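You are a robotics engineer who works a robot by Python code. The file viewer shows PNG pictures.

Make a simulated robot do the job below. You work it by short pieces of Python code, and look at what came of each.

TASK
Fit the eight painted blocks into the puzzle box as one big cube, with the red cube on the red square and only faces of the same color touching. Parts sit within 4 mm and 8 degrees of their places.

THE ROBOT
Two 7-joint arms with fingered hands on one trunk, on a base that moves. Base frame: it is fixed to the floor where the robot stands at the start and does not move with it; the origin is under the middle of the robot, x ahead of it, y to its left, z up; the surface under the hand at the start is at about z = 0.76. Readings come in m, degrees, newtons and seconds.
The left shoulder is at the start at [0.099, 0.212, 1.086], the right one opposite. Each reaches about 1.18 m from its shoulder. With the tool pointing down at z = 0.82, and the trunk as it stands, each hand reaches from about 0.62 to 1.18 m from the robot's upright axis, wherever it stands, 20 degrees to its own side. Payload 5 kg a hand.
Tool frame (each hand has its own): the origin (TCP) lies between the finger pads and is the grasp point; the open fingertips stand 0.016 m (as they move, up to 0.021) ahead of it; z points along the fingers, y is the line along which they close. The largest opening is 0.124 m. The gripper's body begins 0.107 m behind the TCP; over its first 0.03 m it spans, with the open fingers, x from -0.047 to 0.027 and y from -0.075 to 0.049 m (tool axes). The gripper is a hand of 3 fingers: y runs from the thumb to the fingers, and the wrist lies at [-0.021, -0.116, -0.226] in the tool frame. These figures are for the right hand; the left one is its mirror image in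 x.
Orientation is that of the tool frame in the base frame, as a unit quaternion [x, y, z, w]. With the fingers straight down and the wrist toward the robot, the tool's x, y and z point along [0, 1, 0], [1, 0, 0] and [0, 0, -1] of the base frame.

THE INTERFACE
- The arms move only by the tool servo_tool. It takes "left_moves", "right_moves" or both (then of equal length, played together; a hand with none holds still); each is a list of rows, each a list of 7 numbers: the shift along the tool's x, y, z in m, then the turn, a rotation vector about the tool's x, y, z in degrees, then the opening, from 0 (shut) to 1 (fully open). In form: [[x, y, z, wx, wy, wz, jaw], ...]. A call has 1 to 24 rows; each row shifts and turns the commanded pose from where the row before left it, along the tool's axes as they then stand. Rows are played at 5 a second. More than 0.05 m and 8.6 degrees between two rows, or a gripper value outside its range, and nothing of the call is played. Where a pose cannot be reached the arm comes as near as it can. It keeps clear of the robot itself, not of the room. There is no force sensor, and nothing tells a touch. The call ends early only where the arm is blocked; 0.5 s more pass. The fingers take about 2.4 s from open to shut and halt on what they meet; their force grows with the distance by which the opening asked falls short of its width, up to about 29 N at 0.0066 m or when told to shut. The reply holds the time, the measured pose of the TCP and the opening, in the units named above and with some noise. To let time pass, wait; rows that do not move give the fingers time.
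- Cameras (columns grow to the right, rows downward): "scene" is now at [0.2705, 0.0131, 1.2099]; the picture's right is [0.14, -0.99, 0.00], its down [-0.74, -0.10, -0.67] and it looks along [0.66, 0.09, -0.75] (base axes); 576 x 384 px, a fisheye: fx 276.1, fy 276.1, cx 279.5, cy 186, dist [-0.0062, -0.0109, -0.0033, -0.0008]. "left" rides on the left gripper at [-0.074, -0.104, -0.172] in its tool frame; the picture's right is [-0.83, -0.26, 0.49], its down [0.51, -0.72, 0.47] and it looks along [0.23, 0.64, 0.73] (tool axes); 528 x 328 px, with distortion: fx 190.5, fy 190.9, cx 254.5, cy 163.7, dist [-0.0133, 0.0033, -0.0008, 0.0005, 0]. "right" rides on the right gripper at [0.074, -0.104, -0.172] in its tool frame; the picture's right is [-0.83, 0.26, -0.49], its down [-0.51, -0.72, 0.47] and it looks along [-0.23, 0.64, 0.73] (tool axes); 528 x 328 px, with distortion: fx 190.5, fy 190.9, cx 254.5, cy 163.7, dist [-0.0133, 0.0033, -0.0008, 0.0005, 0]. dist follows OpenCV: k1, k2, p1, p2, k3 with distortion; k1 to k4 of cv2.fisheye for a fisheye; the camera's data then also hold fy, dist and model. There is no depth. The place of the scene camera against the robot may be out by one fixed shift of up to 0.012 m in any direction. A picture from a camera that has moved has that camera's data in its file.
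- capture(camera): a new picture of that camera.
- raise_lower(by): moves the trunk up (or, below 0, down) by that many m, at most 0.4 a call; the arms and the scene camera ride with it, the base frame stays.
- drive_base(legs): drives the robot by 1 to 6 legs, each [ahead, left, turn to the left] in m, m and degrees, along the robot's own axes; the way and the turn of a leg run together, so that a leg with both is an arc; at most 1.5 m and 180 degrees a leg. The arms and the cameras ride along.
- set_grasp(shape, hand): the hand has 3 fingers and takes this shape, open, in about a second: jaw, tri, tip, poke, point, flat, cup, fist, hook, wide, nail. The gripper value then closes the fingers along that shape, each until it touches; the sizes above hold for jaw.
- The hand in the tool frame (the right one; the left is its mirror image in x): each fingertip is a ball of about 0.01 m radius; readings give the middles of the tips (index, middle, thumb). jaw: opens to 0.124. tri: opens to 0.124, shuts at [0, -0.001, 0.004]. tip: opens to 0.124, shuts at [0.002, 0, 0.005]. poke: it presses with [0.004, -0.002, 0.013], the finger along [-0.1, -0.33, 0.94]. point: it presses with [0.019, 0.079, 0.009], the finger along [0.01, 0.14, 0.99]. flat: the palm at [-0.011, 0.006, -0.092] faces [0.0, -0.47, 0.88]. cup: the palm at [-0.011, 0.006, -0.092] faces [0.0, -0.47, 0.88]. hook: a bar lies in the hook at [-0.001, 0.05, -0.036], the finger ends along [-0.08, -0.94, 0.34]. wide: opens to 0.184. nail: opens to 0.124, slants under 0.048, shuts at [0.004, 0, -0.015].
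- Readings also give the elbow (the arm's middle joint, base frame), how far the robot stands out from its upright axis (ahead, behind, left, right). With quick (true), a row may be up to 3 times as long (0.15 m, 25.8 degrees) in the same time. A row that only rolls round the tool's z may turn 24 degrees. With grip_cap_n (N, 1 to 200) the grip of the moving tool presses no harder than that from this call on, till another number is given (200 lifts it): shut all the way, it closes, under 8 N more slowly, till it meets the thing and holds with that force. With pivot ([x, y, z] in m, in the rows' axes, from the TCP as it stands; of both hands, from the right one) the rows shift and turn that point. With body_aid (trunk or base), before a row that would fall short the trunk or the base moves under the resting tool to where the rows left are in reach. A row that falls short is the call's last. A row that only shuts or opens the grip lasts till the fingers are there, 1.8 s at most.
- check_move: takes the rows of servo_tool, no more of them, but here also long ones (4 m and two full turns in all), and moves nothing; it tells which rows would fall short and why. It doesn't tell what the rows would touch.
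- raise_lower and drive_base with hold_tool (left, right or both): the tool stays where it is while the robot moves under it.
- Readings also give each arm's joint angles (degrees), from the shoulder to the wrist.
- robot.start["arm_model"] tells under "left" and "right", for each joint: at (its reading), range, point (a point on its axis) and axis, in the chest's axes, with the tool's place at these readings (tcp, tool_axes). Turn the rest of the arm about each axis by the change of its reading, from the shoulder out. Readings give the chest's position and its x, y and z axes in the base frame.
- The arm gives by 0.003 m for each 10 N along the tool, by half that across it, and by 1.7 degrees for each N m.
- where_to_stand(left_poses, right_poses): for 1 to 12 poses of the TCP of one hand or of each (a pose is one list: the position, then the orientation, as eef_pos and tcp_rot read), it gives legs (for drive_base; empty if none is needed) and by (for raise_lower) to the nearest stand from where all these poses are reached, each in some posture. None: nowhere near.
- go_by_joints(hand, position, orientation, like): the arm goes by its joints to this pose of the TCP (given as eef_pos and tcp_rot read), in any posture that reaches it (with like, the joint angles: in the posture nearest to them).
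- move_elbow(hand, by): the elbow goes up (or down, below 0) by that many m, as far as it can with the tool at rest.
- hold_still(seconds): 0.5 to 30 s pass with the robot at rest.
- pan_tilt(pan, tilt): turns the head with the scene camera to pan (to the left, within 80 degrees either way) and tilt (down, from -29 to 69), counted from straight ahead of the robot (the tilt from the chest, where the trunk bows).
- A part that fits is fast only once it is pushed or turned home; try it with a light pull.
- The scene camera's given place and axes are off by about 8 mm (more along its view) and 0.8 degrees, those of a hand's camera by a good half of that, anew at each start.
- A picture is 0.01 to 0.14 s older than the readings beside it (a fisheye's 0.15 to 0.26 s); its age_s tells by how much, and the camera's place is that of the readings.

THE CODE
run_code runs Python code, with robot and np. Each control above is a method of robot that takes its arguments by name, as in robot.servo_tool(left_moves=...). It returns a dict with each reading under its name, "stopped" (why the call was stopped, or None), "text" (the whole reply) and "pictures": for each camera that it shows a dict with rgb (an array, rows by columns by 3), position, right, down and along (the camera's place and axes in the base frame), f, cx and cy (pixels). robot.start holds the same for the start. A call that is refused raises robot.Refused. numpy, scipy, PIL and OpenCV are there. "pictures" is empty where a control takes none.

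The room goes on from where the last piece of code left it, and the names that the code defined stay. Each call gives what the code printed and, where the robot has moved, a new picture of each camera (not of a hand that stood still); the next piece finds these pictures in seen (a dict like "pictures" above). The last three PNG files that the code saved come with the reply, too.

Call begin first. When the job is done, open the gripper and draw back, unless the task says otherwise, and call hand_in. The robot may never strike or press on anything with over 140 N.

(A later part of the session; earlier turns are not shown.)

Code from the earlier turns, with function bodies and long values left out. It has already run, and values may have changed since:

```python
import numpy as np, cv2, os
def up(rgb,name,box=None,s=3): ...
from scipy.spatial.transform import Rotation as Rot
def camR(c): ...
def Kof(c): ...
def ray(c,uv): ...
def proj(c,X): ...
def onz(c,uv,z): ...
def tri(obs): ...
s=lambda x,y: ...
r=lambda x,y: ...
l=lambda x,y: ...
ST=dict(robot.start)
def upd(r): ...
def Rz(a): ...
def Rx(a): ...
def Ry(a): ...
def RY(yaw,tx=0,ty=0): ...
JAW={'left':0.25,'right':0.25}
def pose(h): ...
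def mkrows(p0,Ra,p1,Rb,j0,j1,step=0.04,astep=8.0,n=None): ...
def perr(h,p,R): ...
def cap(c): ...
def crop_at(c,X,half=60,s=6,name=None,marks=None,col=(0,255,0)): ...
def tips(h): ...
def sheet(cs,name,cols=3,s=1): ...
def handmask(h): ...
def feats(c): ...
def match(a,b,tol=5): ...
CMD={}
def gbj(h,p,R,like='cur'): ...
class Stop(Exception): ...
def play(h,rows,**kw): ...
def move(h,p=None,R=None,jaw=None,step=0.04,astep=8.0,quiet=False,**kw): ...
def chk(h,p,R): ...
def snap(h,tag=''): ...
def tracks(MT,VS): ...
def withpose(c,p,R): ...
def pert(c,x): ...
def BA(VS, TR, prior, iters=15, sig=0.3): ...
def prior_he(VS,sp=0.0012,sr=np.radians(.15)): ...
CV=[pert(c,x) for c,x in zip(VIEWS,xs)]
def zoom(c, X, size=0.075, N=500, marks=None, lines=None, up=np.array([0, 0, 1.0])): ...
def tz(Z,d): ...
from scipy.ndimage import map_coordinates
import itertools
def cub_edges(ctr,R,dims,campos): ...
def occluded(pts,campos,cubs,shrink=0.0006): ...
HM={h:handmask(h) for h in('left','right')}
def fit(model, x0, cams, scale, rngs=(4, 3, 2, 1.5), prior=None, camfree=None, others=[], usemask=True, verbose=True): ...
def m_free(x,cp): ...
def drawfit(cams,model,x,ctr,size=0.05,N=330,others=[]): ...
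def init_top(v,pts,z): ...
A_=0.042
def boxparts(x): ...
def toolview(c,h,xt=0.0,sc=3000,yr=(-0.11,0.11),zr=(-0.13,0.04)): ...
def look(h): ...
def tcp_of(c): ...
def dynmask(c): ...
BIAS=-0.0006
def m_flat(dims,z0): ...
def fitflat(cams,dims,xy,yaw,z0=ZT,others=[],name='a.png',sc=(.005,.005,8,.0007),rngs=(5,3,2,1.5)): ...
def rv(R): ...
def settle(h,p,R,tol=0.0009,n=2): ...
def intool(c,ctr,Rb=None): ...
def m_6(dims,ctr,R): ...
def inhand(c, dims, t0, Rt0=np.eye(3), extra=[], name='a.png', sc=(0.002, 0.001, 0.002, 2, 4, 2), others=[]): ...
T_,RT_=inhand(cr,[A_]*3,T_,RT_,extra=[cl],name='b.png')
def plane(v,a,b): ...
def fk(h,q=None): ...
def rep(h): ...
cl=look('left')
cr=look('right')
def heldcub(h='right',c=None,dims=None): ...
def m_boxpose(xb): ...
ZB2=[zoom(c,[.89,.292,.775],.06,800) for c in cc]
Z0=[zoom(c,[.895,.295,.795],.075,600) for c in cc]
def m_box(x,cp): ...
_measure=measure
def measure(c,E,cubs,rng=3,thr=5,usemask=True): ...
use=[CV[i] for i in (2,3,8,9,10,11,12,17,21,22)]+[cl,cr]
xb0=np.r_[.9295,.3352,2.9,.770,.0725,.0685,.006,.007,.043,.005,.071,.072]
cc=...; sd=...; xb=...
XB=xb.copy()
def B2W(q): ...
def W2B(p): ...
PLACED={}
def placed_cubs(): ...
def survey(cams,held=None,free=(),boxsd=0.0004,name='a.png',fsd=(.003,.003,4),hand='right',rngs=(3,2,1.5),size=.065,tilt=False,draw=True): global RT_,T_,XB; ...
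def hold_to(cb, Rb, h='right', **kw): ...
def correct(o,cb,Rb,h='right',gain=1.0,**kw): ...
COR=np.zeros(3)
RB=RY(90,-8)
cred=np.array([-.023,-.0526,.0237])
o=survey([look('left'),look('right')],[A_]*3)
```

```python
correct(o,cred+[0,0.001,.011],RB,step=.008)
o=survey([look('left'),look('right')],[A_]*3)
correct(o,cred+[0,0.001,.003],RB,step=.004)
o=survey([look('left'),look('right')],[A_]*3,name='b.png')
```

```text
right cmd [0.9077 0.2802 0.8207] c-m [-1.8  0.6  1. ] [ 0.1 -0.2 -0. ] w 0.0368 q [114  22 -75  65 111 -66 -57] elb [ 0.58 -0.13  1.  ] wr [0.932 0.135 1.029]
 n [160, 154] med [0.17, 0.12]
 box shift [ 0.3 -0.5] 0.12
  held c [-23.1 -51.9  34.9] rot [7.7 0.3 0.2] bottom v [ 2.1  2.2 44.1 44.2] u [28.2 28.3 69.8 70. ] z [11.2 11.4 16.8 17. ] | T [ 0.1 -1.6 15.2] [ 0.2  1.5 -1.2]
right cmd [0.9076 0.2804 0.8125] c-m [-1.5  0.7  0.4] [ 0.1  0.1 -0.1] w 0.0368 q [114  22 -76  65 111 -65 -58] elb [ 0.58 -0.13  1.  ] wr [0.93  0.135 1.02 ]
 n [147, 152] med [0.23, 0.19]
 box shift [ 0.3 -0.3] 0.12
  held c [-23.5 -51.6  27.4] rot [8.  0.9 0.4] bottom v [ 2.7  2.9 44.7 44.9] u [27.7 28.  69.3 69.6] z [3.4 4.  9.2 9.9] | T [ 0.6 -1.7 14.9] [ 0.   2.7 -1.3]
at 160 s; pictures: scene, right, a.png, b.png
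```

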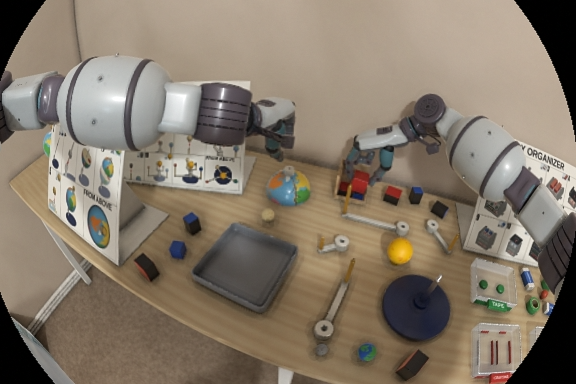

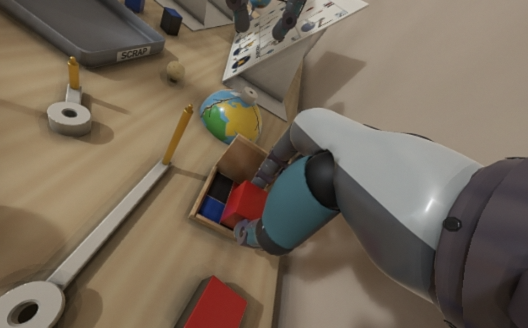

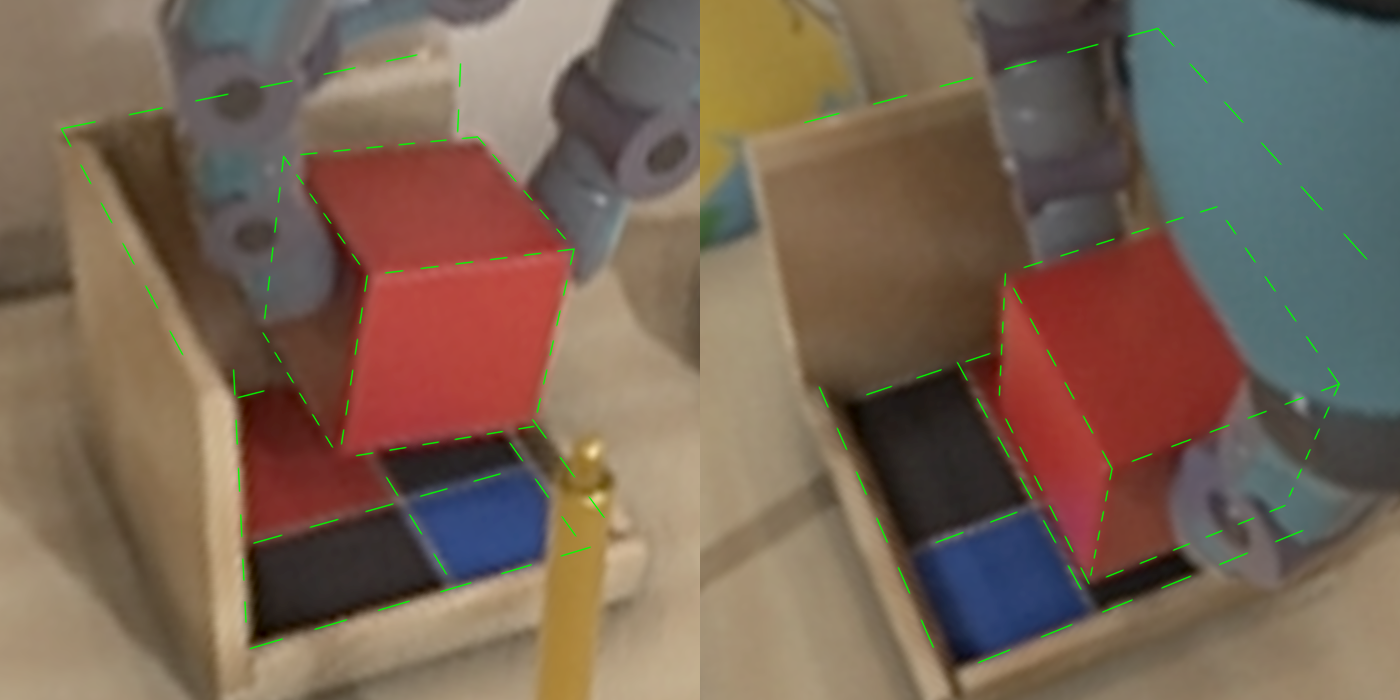

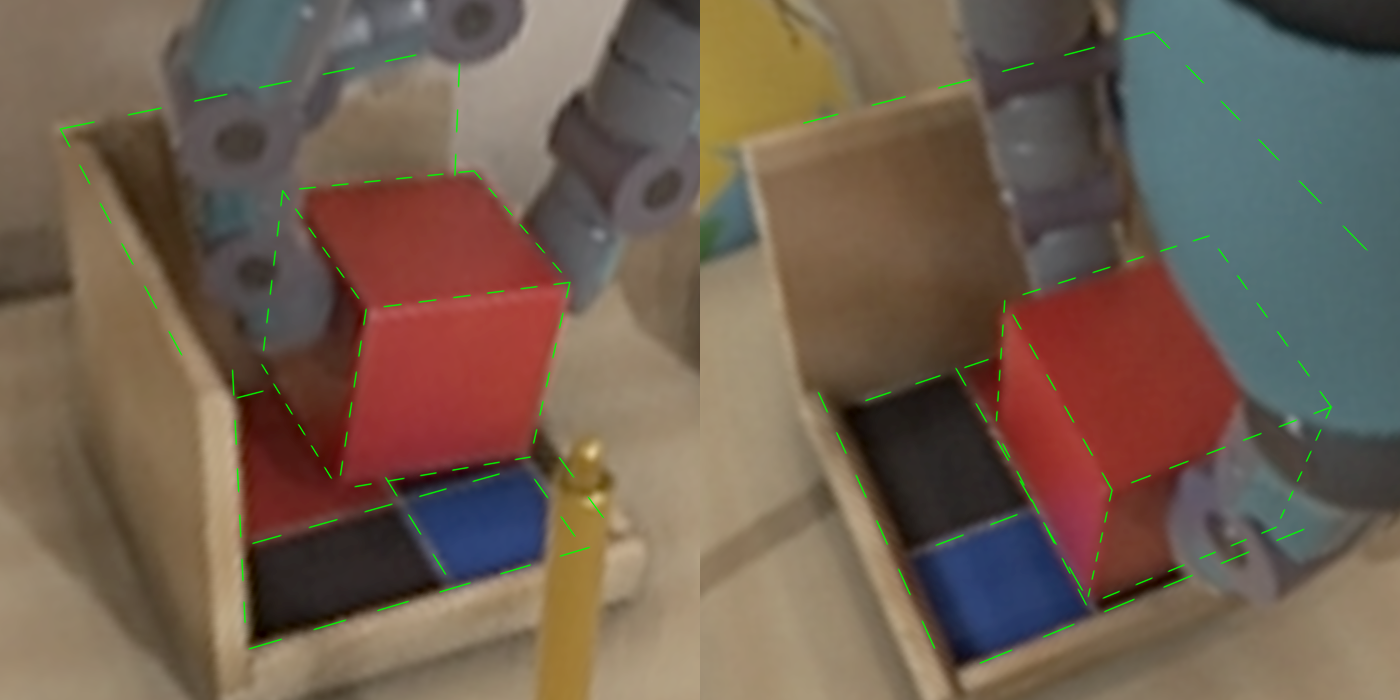

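```python
correct(o,cred+[0.0002,0.001,0.0],RB,step=.002)
o=survey([look('left'),look('right')],[A_]*3,draw=False)
play('right',[[0,0,0,0,0,0,0.385]]); upd(robot.hold_still(seconds=0.6)); print(ST['right_width'],ST['right_fingertips'])
ca=[look('left'),look('right')]; sheet([zoom(c,B2W([-.035,-.035,.035]),.065,600) for c in ca],'b.png',2)
move('right',CMD['right'][0]+[0,0,.03],step=.004)
move('right',CMD['right'][0]+[0,-.01,.05],step=.02)
PLACED['red']=dict(c=np.array([-.023,-.0485,A_/2]),yaw=0.,dims=[A_]*3)
o=survey([look('left'),look('right')],free=['red'],boxsd=.002)
```

```text
right cmd [0.908  0.2804 0.8088] c-m [-1.9 -0.5  1.1] [-0.1  0.1 -0.2] w 0.0368 q [114  22 -76  66 111 -64 -58] elb [ 0.58 -0.14  1.  ] wr [0.926 0.134 1.016]
 n [143, 149] med [0.23, 0.17]
 box shift [ 0.4 -0.2] 0.11
  held c [-22.5 -51.9  23. ] rot [ 7.8  0.5 -0.2] bottom v [ 1.6  1.8 43.6 43.8] u [28.1 28.3 69.8 69.9] z [-0.8 -0.5  4.8  5.2] | T [ 0.6 -2.1 15.3] [ 0.6  3.2 -1.1]
0.0464 [[0.0012, 0.0327, 0.0051], [-0.012, -0.0047, -0.0639], [-0.0003, -0.0356, 0.0036]]
right cmd [0.908  0.2804 0.8388] c-m [ 0.4  0.2 -0. ] [-0.1  0.1 -0.2] w 0.0469 q [115  22 -75  67 111 -65 -56] elb [ 0.58 -0.14  1.01] wr [0.924 0.134 1.047]
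right cmd [0.908  0.2704 0.8888] c-m [-2.2 -0.9 -2.5] [-0.2  0.2 -0.1] w 0.0469 q [118  23 -74  68 112 -68 -54] elb [ 0.58 -0.14  1.03] wr [0.926 0.126 1.097]
 n [173, 194] med [0.33, 0.23]
 box shift [ 1.3 -1.3] -0.25
  red v [ 1.9 43.9] u [29.2 71.2] yaw 0.5 dz 0.0 tilt [0. 0.] sd [0.2 0.2] 0.4
at 169 s; pictures: scene, right, b.png, a.png
```

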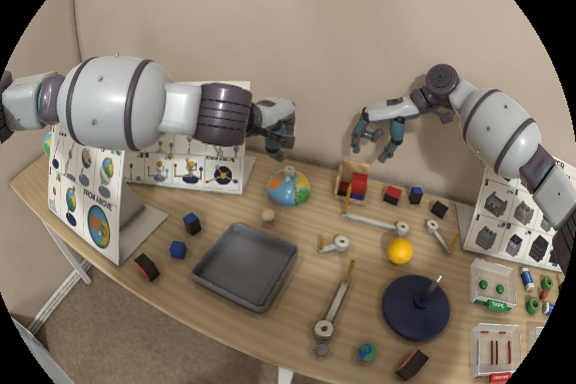

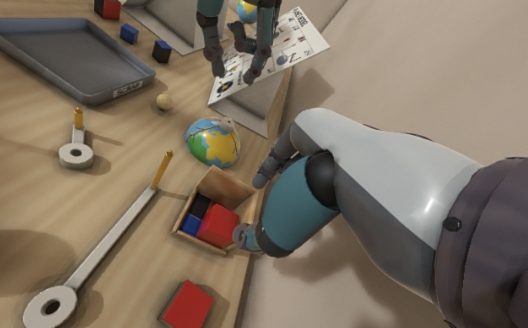

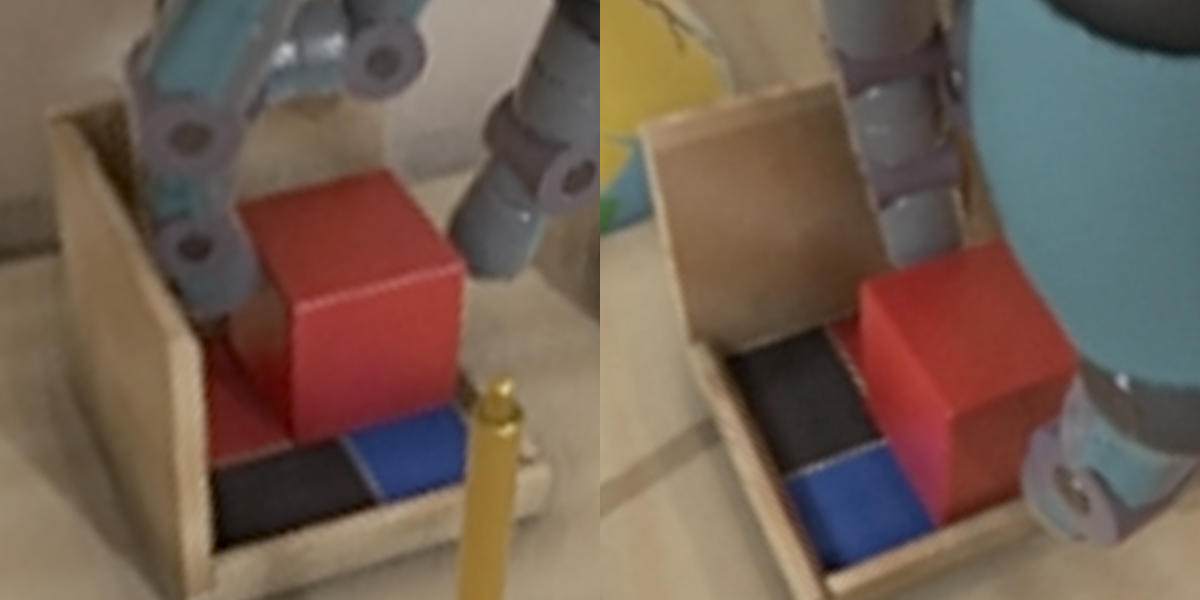

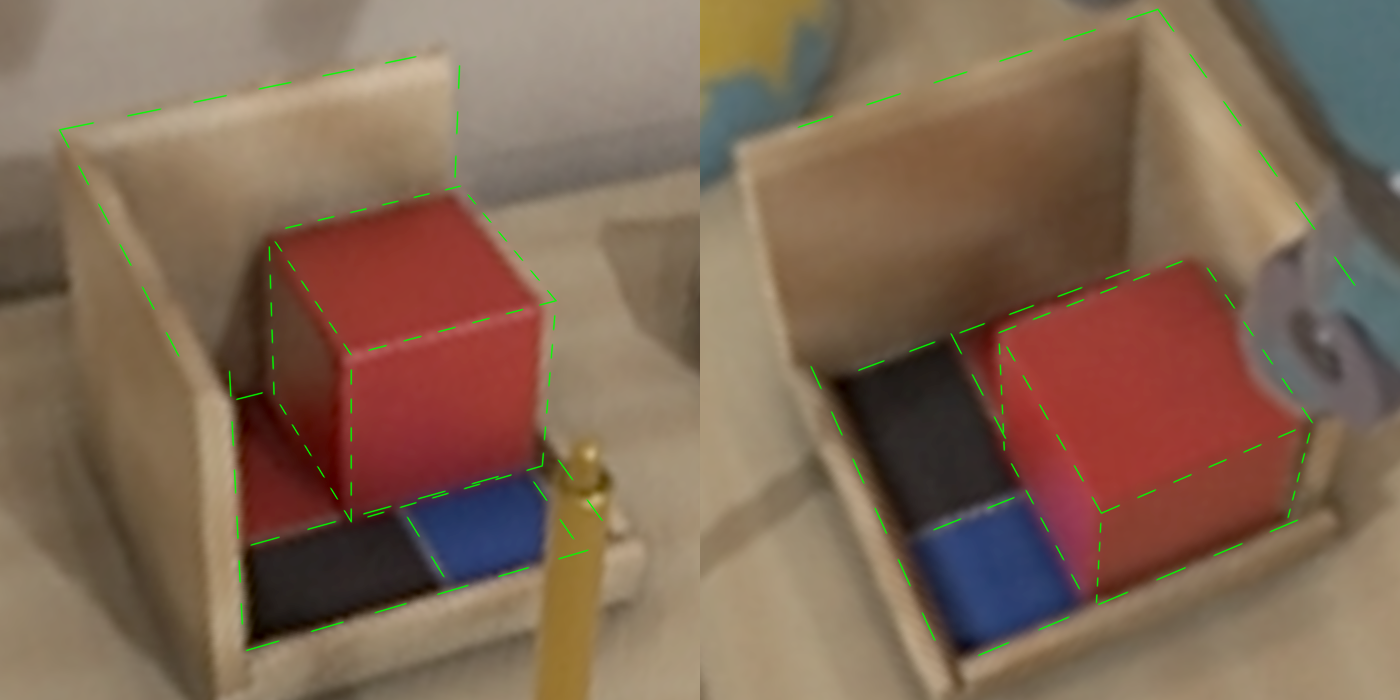

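```python
XB=xb.copy(); XB[3]=0.7695
cams=o['cams']
def m_sz(x,cp):
    cb=(np.array([x[0],x[1],x[2]+x[4]/2]),Rz(x[3]),np.array([x[4]]*3)); E,cbs=m_box(np.r_[x[5:9],XB[4:]],cp); return cub_edges(*cb,cp)+E,cbs+[cb]
p=B2W([-.0225,-.0485,0])
x,sd,cc=fit(m_sz,[p[0],p[1],.7695,3,.040,*XB[:4]],cams,[.002,.002,.002,3,.002,.001,.001,.5,.001],rngs=(3,2,2,1.5),camfree=(.0008,.1),others=[(np.array([.801,.298,.812]),np.eye(3),np.array([.011,.011,.098]))]); print(x,sd,XB[:4])
sheet(drawfit(cc,m_sz,x,B2W([-.035,-.035,.035]),.065,700),'a.png',2)
```

```text
n [173, 190] med [0.2, 0.2]
[0.9104 0.2826 0.7701 3.0167 0.0408 0.931  0.3343 2.9223 0.7691] [0.0006 0.0006 0.0006 0.39   0.0001 0.0006 0.0006 0.1826 0.0006] [0.9298 0.335  3.0005 0.7695]
at 169 s; pictures: a.png
```

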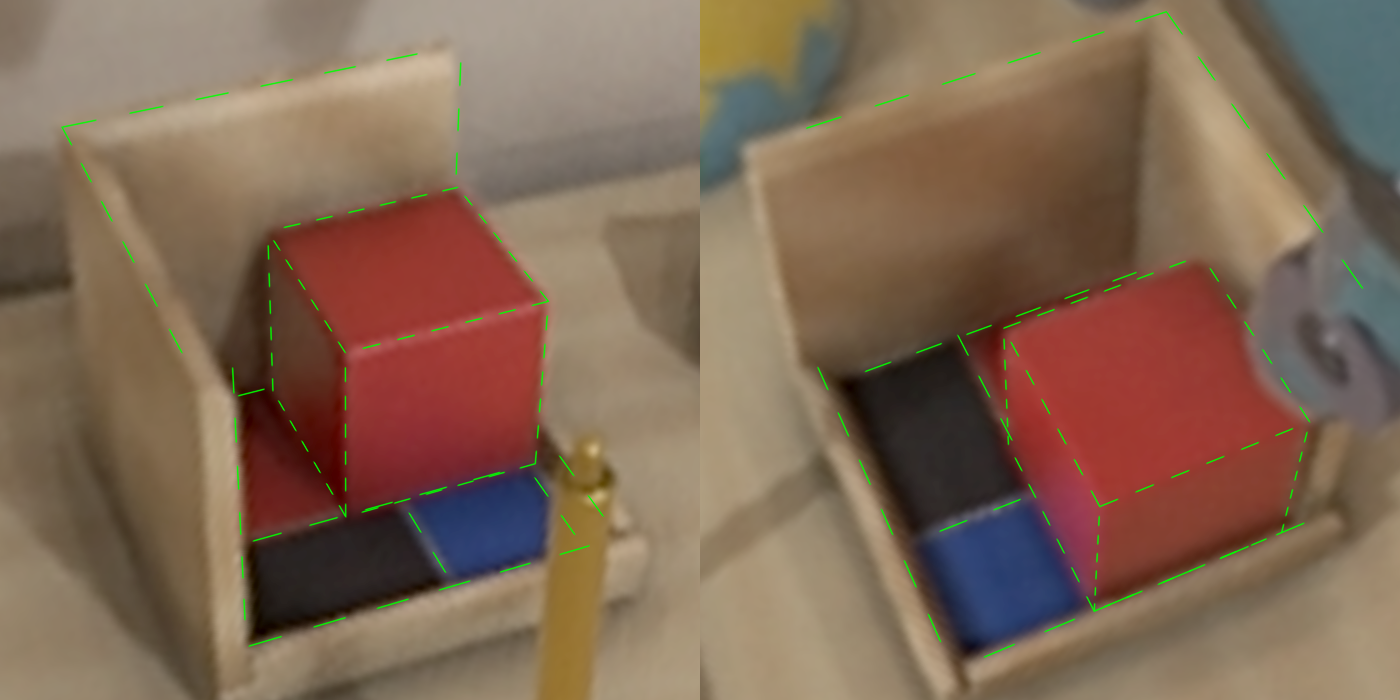

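```python
BIAS=-0.001; XB[:3]=[0.9303,0.3346,3.0]
FT=np.array([0.0193,0.0783,-0.0004])
def tip_to(q,yaw,tx=0,**kw):
    R=RY(yaw,tx); move('right',B2W(q)-R@FT,R,**kw)
def tip_now(c):
    p,R=tcp_of(c); return W2B(p+R@FT)
def pmask(c):
    p,R=tcp_of(c); m=np.full((328,528),255,np.uint8)
    poly=np.array([[262,215],[262,150],[275,110],[292,100],[340,104],[420,124],[485,155],[528,145],[528,328],[425,328],[420,300],[370,262],[335,228],[285,258]],np.int32); cv2.fillPoly(m,[poly],0)
    for a,b,r in((FT,[.012,.04,-.095],.0125),([.0224,.0367,-.032],[.02,.012,-.03],.013),([.02,.012,-.03],[.01,-.025,-.055],.016)):
        for s_ in np.linspace(0,1,14):
            q=p+R@(np.array(a)+(np.array(b)-a)*s_); u=proj(c,q); cv2.circle(m,(int(u[0]),int(u[1])),int(190*r/((q-c['position'])@c['along'])*1.1+1),0,-1)
    c['mask']=m; return c
def both(point=False):
    a=look('left'); b=look('right')
    if ST['right_shape']=='point':
        pmask(b); a['masked']=True; p,R=tcp_of(b)
        for s_ in np.linspace(0,1,14):
            q=p+R@(FT+(np.array([.012,.04,-.095])-FT)*s_); u=proj(a,q); cv2.circle(a['mask'],(int(u[0]),int(u[1])),int(190*.012/((q-a['position'])@a['along'])*1.1+1),0,-1)
    return [a,b]
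move('right',[0.87,0.22,0.92],RY(60))
upd(robot.set_grasp(shape='point',hand='right'))
tip_to([-.023,-.092,.10],60)
o=survey(both(),free=['red'],draw=False)
tip_to([-.023,-.092,.021],60,step=.015)
o=survey(both(),free=['red']); print('tip',tip_now(o['cams'][1])*1e3)
```

```text
right cmd [0.87 0.22 0.92] c-m [-2.5 -1.8 -0.2] [-0.2  0.3 -0.1] w 0.0469 q [127  34 -84  88  94 -60  -7] elb [ 0.55 -0.23  1.09] wr [0.833 0.109 1.145]
right cmd [0.8897 0.1641 0.8691] c-m [-1.  -1.9 -2.1] [-0.2  0.4  0. ] w 0.0 q [123  37 -84  86  95 -58 -14] elb [ 0.53 -0.25  1.07] wr [0.85  0.054 1.096]
 n [172, 148] med [0.25, 0.23]
 box shift [ 0.  -0.2] 0.14
  red v [ 2.1 44.1] u [29.7 71.7] yaw -0.0 dz -0.1 tilt [0. 0.] sd [0.3 0.2] 0.5
right cmd [0.8897 0.1641 0.7901] c-m [-0.8 -1.3  1.3] [-0.2  0.4 -0.1] w 0.0 q [118  37 -86  85  93 -52 -16] elb [ 0.53 -0.25  1.03] wr [0.85  0.054 1.013]
 n [164, 161] med [0.23, 0.19]
 box shift [ 0.1 -0.2] 0.26
  red v [ 2.1 44.1] u [29.7 71.7] yaw 0.1 dz -0.2 tilt [0. 0.] sd [0.2 0.2] 0.4
tip [-20.6988 -90.1828  20.9231]
at 176 s; pictures: scene, right, a.png
```

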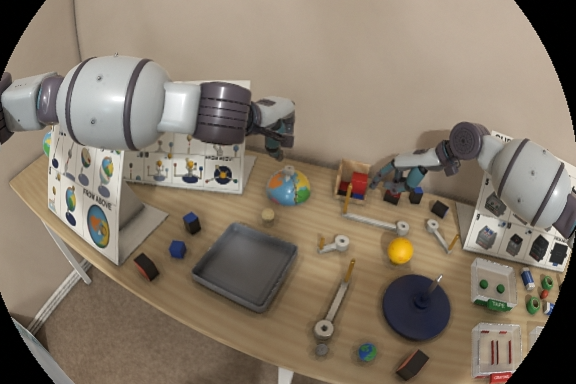

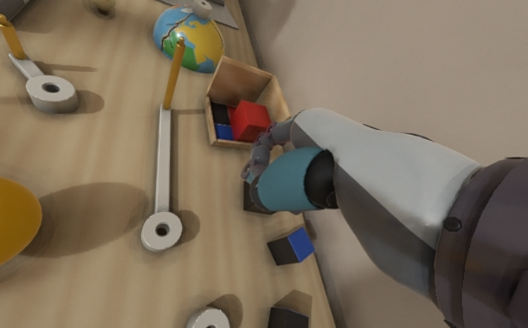

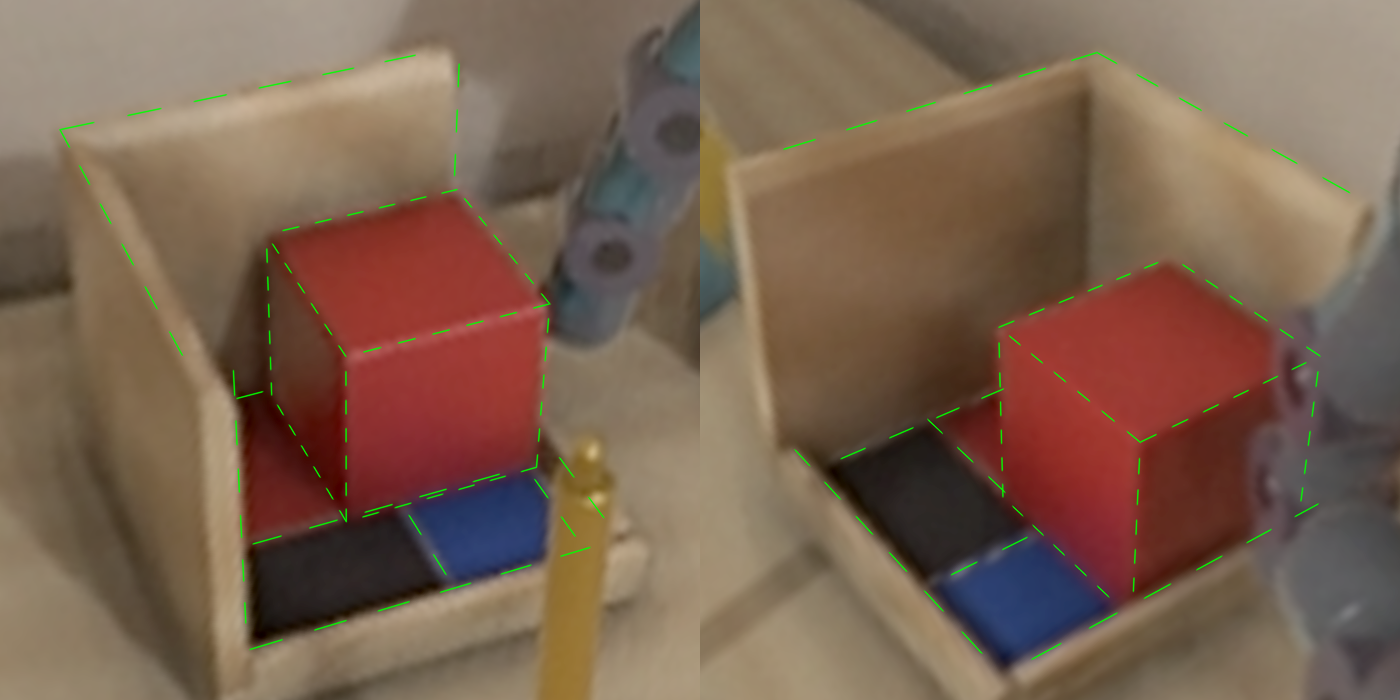

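```python
def rel(d,h='right',**kw): move(h,CMD[h][0]+Rz(XB[2])@np.array(d,float),**kw)
rel([-.0025,.005,-.001],quiet=True)
rel([.001,.026,0],step=.003)
PLACED['red']['c'][1]+=.022
o=survey(both(),free=['red'],rngs=(5,3,2,1.5)); print('tip',tip_now(o['cams'][1])*1e3)
```

```text
right cmd [0.8866 0.1949 0.7891] c-m [-1.5 -1.   0.4] [-0.2  0.3 -0.1] w 0.0 q [118  35 -86  85  91 -52 -12] elb [ 0.54 -0.23  1.03] wr [0.847 0.084 1.013]
 n [155, 155] med [0.25, 0.16]
 box shift [-0.2 -0.2] 0.13
  red v [ 1.2 43.2] u [ 9.1 51.1] yaw -4.3 dz -0.4 tilt [-0. -0.] sd [0.2 0.2] 0.5
tip [-23.0243 -59.4171  20.3951]
at 180 s; pictures: scene, right, a.png
```

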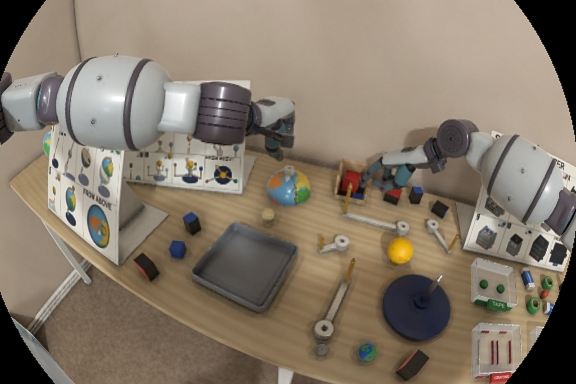

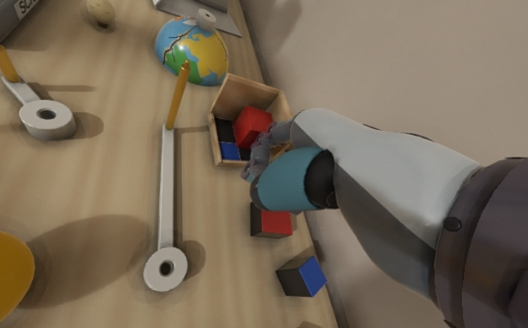

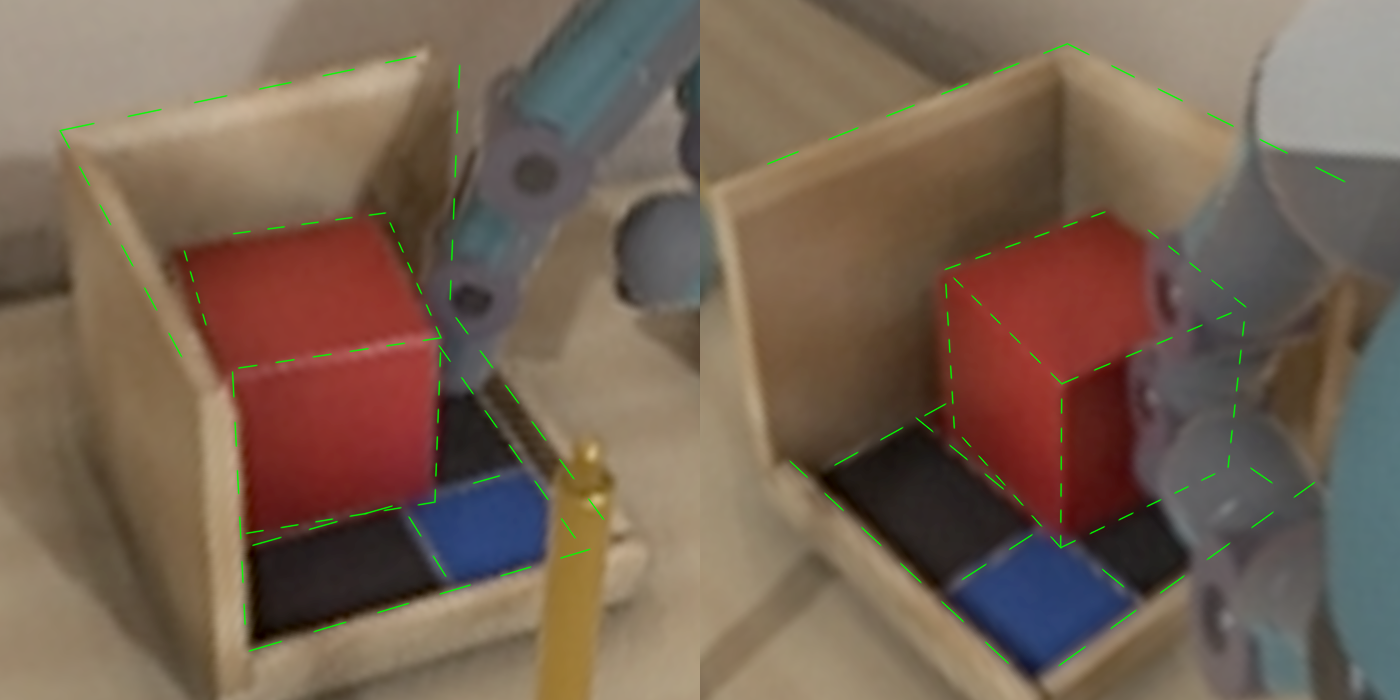

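```python
rel([.0,.0085,0],step=.002)
PLACED['red']['c'][1]+=.009; PLACED['red']['yaw']=0
o=survey(both(),free=['red'],boxsd=.001,draw=False); print('tip',tip_now(o['cams'][1])*1e3)
rel([-.002,-.012,0.002],step=.004,quiet=True)
rel([-.005,-.015,0.06],step=.02)
o=survey(both(),free=['red'],boxsd=.001)
```

```text
right cmd [0.8861 0.2034 0.7891] c-m [-0.9  0.2  0.6] [-0.1  0.4  0. ] w 0.0 q [118  34 -86  85  90 -52 -12] elb [ 0.54 -0.23  1.03] wr [0.845 0.092 1.012]
 n [143, 152] med [0.2, 0.16]
 box shift [-0.5 -0.2] 0.13
  red v [ 1.6 43.6] u [ 1.6 43.6] yaw -4.9 dz -0.3 tilt [-0. -0.] sd [0.3 0.3] 0.6
tip [-23.4726 -51.6801  20.1739]
right cmd [0.8806 0.1761 0.8511] c-m [-2.  -0.8  0.8] [ 0.   0.1 -0.1] w 0.0 q [122  37 -85  87  94 -56 -12] elb [ 0.53 -0.25  1.06] wr [0.842 0.066 1.077]
 n [166, 153] med [0.21, 0.21]
 box shift [-0.1  0. ] 0.26
  red v [ 1.1 43.1] u [ 1.2 43.2] yaw -5.5 dz -0.5 tilt [ 0. -0.] sd [0.3 0.2] 0.7
at 186 s; pictures: scene, right, a.png
```

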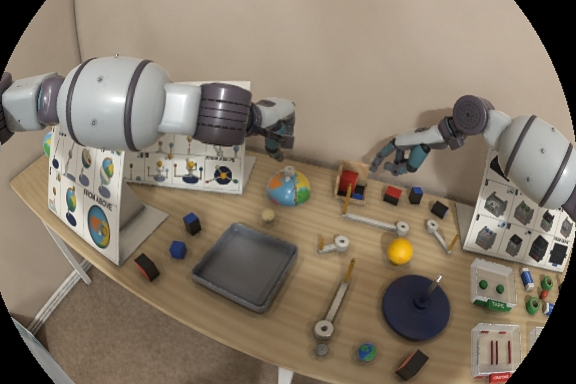

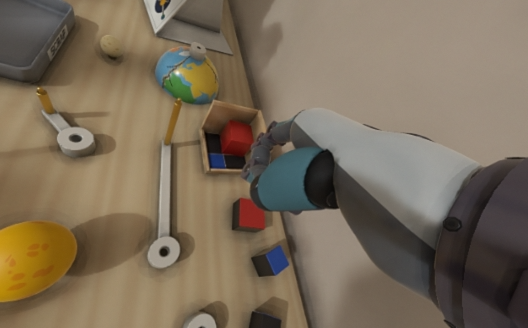

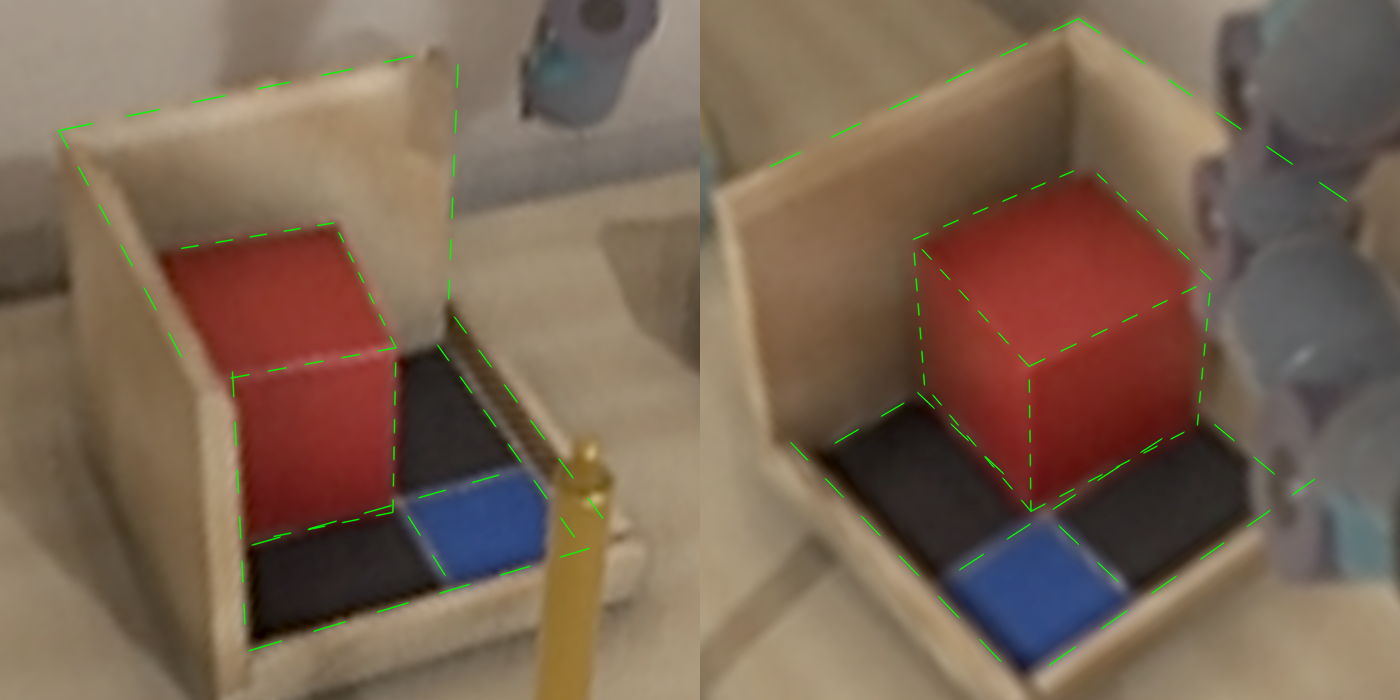

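```python
def tip_settle(q,yaw,tx=0,**kw):
    # go there, then take out the arm's error as seen against the box
    tip_to(q,yaw,tx,quiet=True,**kw); o=survey(both(),draw=False); e=np.array(q)-tip_now(o['cams'][1]); print(' tip err',np.round(e*1e3,1)); return e
e=tip_settle([-.022,-.068,.045],60,step=.02)
rel(e+[.006,.006,-.024],step=.008)
o=survey(both(),draw=False); q=tip_now(o['cams'][1]); print(q*1e3)
rel([-.0158-q[0],-.0512-q[1],0],step=.002)
PLACED['red']['yaw']=-1
o=survey(both(),free=['red'],boxsd=.001,draw=False); print('tip',tip_now(o['cams'][1])*1e3)
rel([-.004,-.012,0.002],step=.004,quiet=True)
rel([-.005,-.025,0.06],step=.02)
o=survey(both(),free=['red'],boxsd=.001)
```

```text
n [162, 162] med [0.22, 0.22]
 box shift [-0.  -0.1] 0.16
 tip err [-0.5 -1.  -0.1]
right cmd [0.8947 0.1933 0.79  ] c-m [-3.4 -0.8 -0.2] [ 0.   0.1 -0.1] w 0.0 q [119  34 -87  83  92 -52 -14] elb [ 0.54 -0.23  1.03] wr [0.856 0.083 1.014]
 n [152, 184] med [0.23, 0.2]
 box shift [0.1 0. ] 0.14
[-13.927  -61.1102  21.1527]
right cmd [0.8923 0.2031 0.79  ] c-m [-1.1 -0.7  0.2] [ 0.   0.1 -0.1] w 0.0 q [119  34 -87  84  91 -52 -13] elb [ 0.54 -0.22  1.03] wr [0.852 0.092 1.016]
 n [145, 164] med [0.21, 0.14]
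 box shift [-0.2 -0. ] 0.07
  red v [ 1.4 43.4] u [ 1.4 43.4] yaw -5.2 dz -0.4 tilt [-0. -0.] sd [0.3 0.3] 0.6
tip [-16.8196 -52.6246  21.1356]
right cmd [0.8853 0.1657 0.852 ] c-m [-0.3 -0.7  0.7] [-0.1  0.1 -0.1] w 0.0 q [122  38 -84  87  94 -56 -14] elb [ 0.53 -0.25  1.06] wr [0.847 0.054 1.078]
 n [170, 172] med [0.22, 0.23]
 box shift [-0.6  0.2] 0.35
  red v [ 1.2 43.2] u [ 1.3 43.3] yaw -5.8 dz -0.5 tilt [ 0. -0.] sd [0.3 0.2] 0.7
at 196 s; pictures: scene, right, a.png
```

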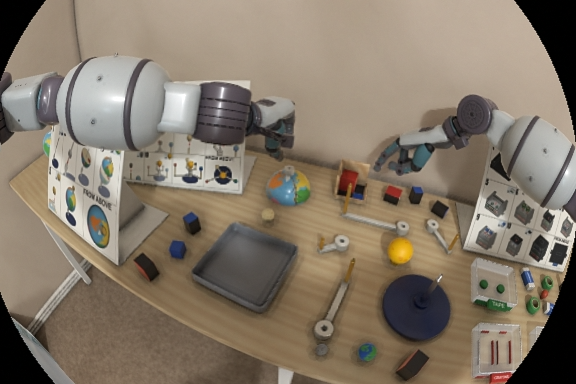

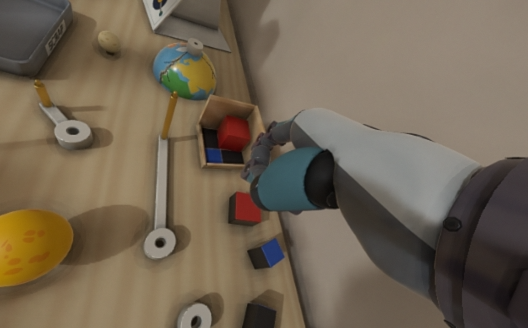

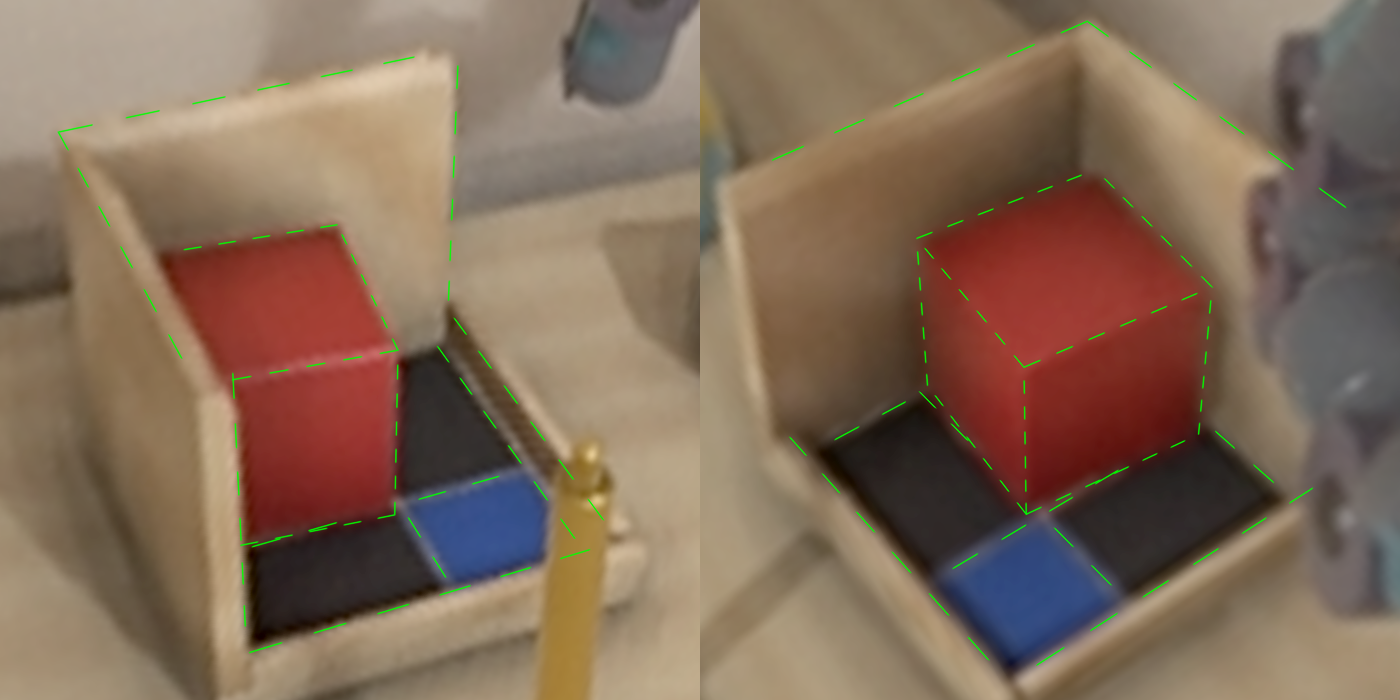

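```python
RT=0.0083
e=tip_settle([-.022,-.068,.045],60,step=.02)
rel(e+[.005,.006,-.024],step=.008,quiet=True)
o=survey(both(),draw=False); q=tip_now(o['cams'][1]); print(q*1e3)
rel([-.016-q[0],-.0522-q[1],0],step=.002,quiet=True)
for i in range(4):
    o=survey(both(),free=['red'],boxsd=.001,draw=False); print('tip',tip_now(o['cams'][1])*1e3)
    if PLACED['red']['yaw']>-1.5 or tip_now(o['cams'][1])[1]>-.0495: break
    rel([0,.001,0],quiet=True)
rel([-.004,-.012,0.002],step=.004,quiet=True)
rel([-.005,-.025,0.06],step=.02)
o=survey(both(),free=['red'],boxsd=.001)
```

```text
n [161, 166] med [0.2, 0.2]
 box shift [ 0.2 -0. ] 0.17
 tip err [-2.2 -0.4 -0.2]
 n [154, 176] med [0.22, 0.22]
 box shift [-0. -0.] 0.17
[-16.714  -60.9952  21.5072]
 n [147, 172] med [0.21, 0.18]
 box shift [-0.1 -0.2] 0.08
  red v [ 1.4 43.4] u [ 1.4 43.4] yaw -5.3 dz -0.5 tilt [-0. -0.] sd [0.3 0.2] 0.6
tip [-15.7216 -53.2804  21.6815]
 n [145, 166] med [0.21, 0.15]
 box shift [ 0.  -0.1] 0.04
  red v [ 1.5 43.5] u [ 1.3 43.3] yaw -4.8 dz -0.4 tilt [-0. -0.] sd [0.3 0.3] 0.6
tip [-15.7813 -52.0838  21.3322]
 n [148, 172] med [0.23, 0.17]
 box shift [-0.2  0.1] 0.03
  red v [ 1.3 43.3] u [ 0.5 42.5] yaw -2.3 dz -0.4 tilt [-0. -0.] sd [0.3 0.3] 0.6
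tip [-15.5336 -50.8817  21.3244]
 n [148, 169] med [0.22, 0.19]
 box shift [ 0. -0.] 0.07
  red v [ 1.3 43.3] u [-0.4 41.6] yaw 1.0 dz -0.3 tilt [ 0. -0.] sd [0.3 0.3] 0.7
tip [-15.804  -50.2011  21.447 ]
right cmd [0.885  0.1682 0.8519] c-m [-0.2 -1.   1. ] [ 0.   0.1 -0.1] w 0.1193 q [122  38 -85  87  95 -56 -14] elb [ 0.53 -0.25  1.06] wr [0.846 0.059 1.077]
 n [172, 175] med [0.26, 0.19]
 box shift [-0.5  0.5] 0.43
  red v [ 0.6 42.6] u [-0.9 41.1] yaw -0.7 dz -0.5 tilt [ 0. -0.] sd [0.3 0.2] 0.8
at 211 s; pictures: scene, right, a.png
```

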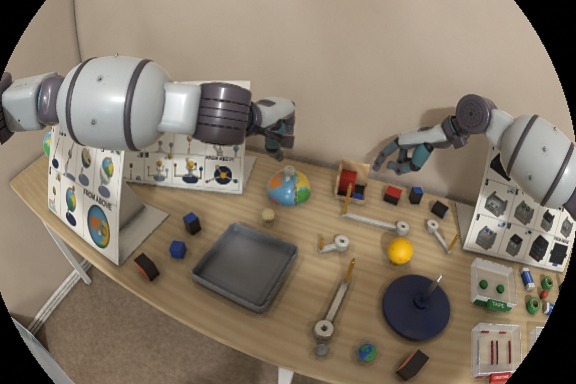

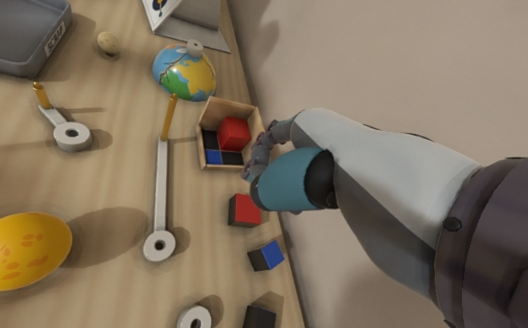

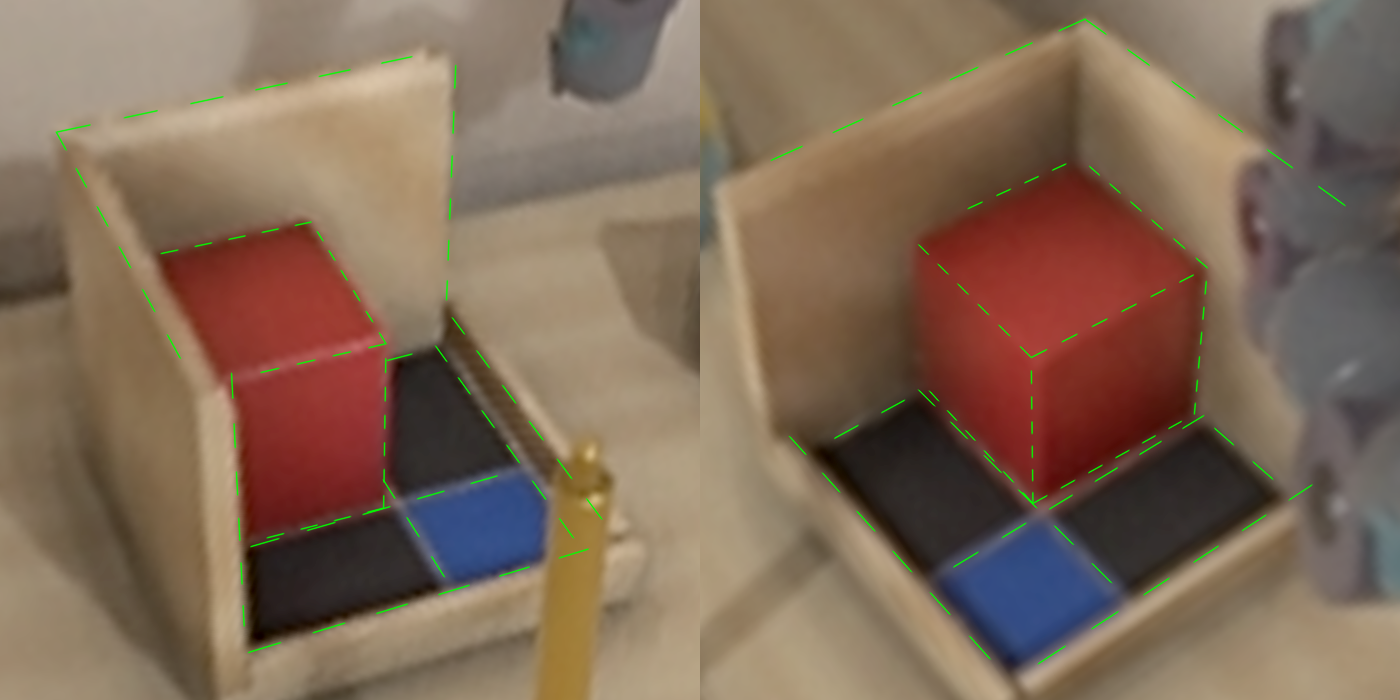

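```python
print(ST['right_fingertips'])
A_=0.0413;B_=0.0275;BIAS=-0.0004
PLACED['red']['dims']=[A_]*3; PLACED['red']['c']=np.array([-.0215,-.0207,A_/2]); PLACED['red']['yaw']=0.
move('right',[0.82,0.15,0.95],RY(60))
upd(robot.set_grasp(shape='tip',hand='right')); JAW['right']=0.5
chk('right',[0.50,0.05,0.95],RY(50))
chk('right',[0.474,0.09,0.80],RY(50))
# rough poses of the other blocks from the calibration views
Zr=[zoom(CV[i],[0.474,0.09,0.78],.06,400) for i in (0,1,18,19)]
Zl=[zoom(CV[i],[0.55,0.615,0.78],.12,400) for i in (1,7,12,13)]
sheet(Zr+Zl,'a.png',4)
```

```text
[[0.0196, 0.0772, -0.0003], [-0.0132, -0.01, -0.0685], [0.0228, 0.0369, -0.0329]]
right cmd [0.82 0.15 0.95] c-m [-0.8  0.9  0.5] [-0.1  0.3 -0.1] w 0.1193 q [128  44 -82  98  96 -62  -7] elb [ 0.5  -0.29  1.1 ] wr [0.781 0.038 1.175]
right hand would fall short: row 8 (row 8: joint 4 at its end (1 is at the shoulder); short by 0.022 m and 1.0 degrees; the last pose is in reach with the trunk moved by -0.15 m; with body_aid the robot looks for a place from which the rows are in reach)
right fingertips at the last pose, as now bent (base frame): [[0.547, 0.104, 0.946], [0.509, 0.039, 1.005], [0.457, -0.002, 0.945]]
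right hand would fall short: row 7, 8 (row 7: joint 4 at its end (1 is at the shoulder); short by 0.019 m and 1.0 degrees; the last pose is in reach with the trunk moved by 0.15 m; with body_aid the robot looks for a place from which the rows are in reach)
right fingertips at the last pose, as now bent (base frame): [[0.521, 0.144, 0.796], [0.484, 0.079, 0.856], [0.431, 0.038, 0.796]]
at 213 s; pictures: scene, right, a.png
```

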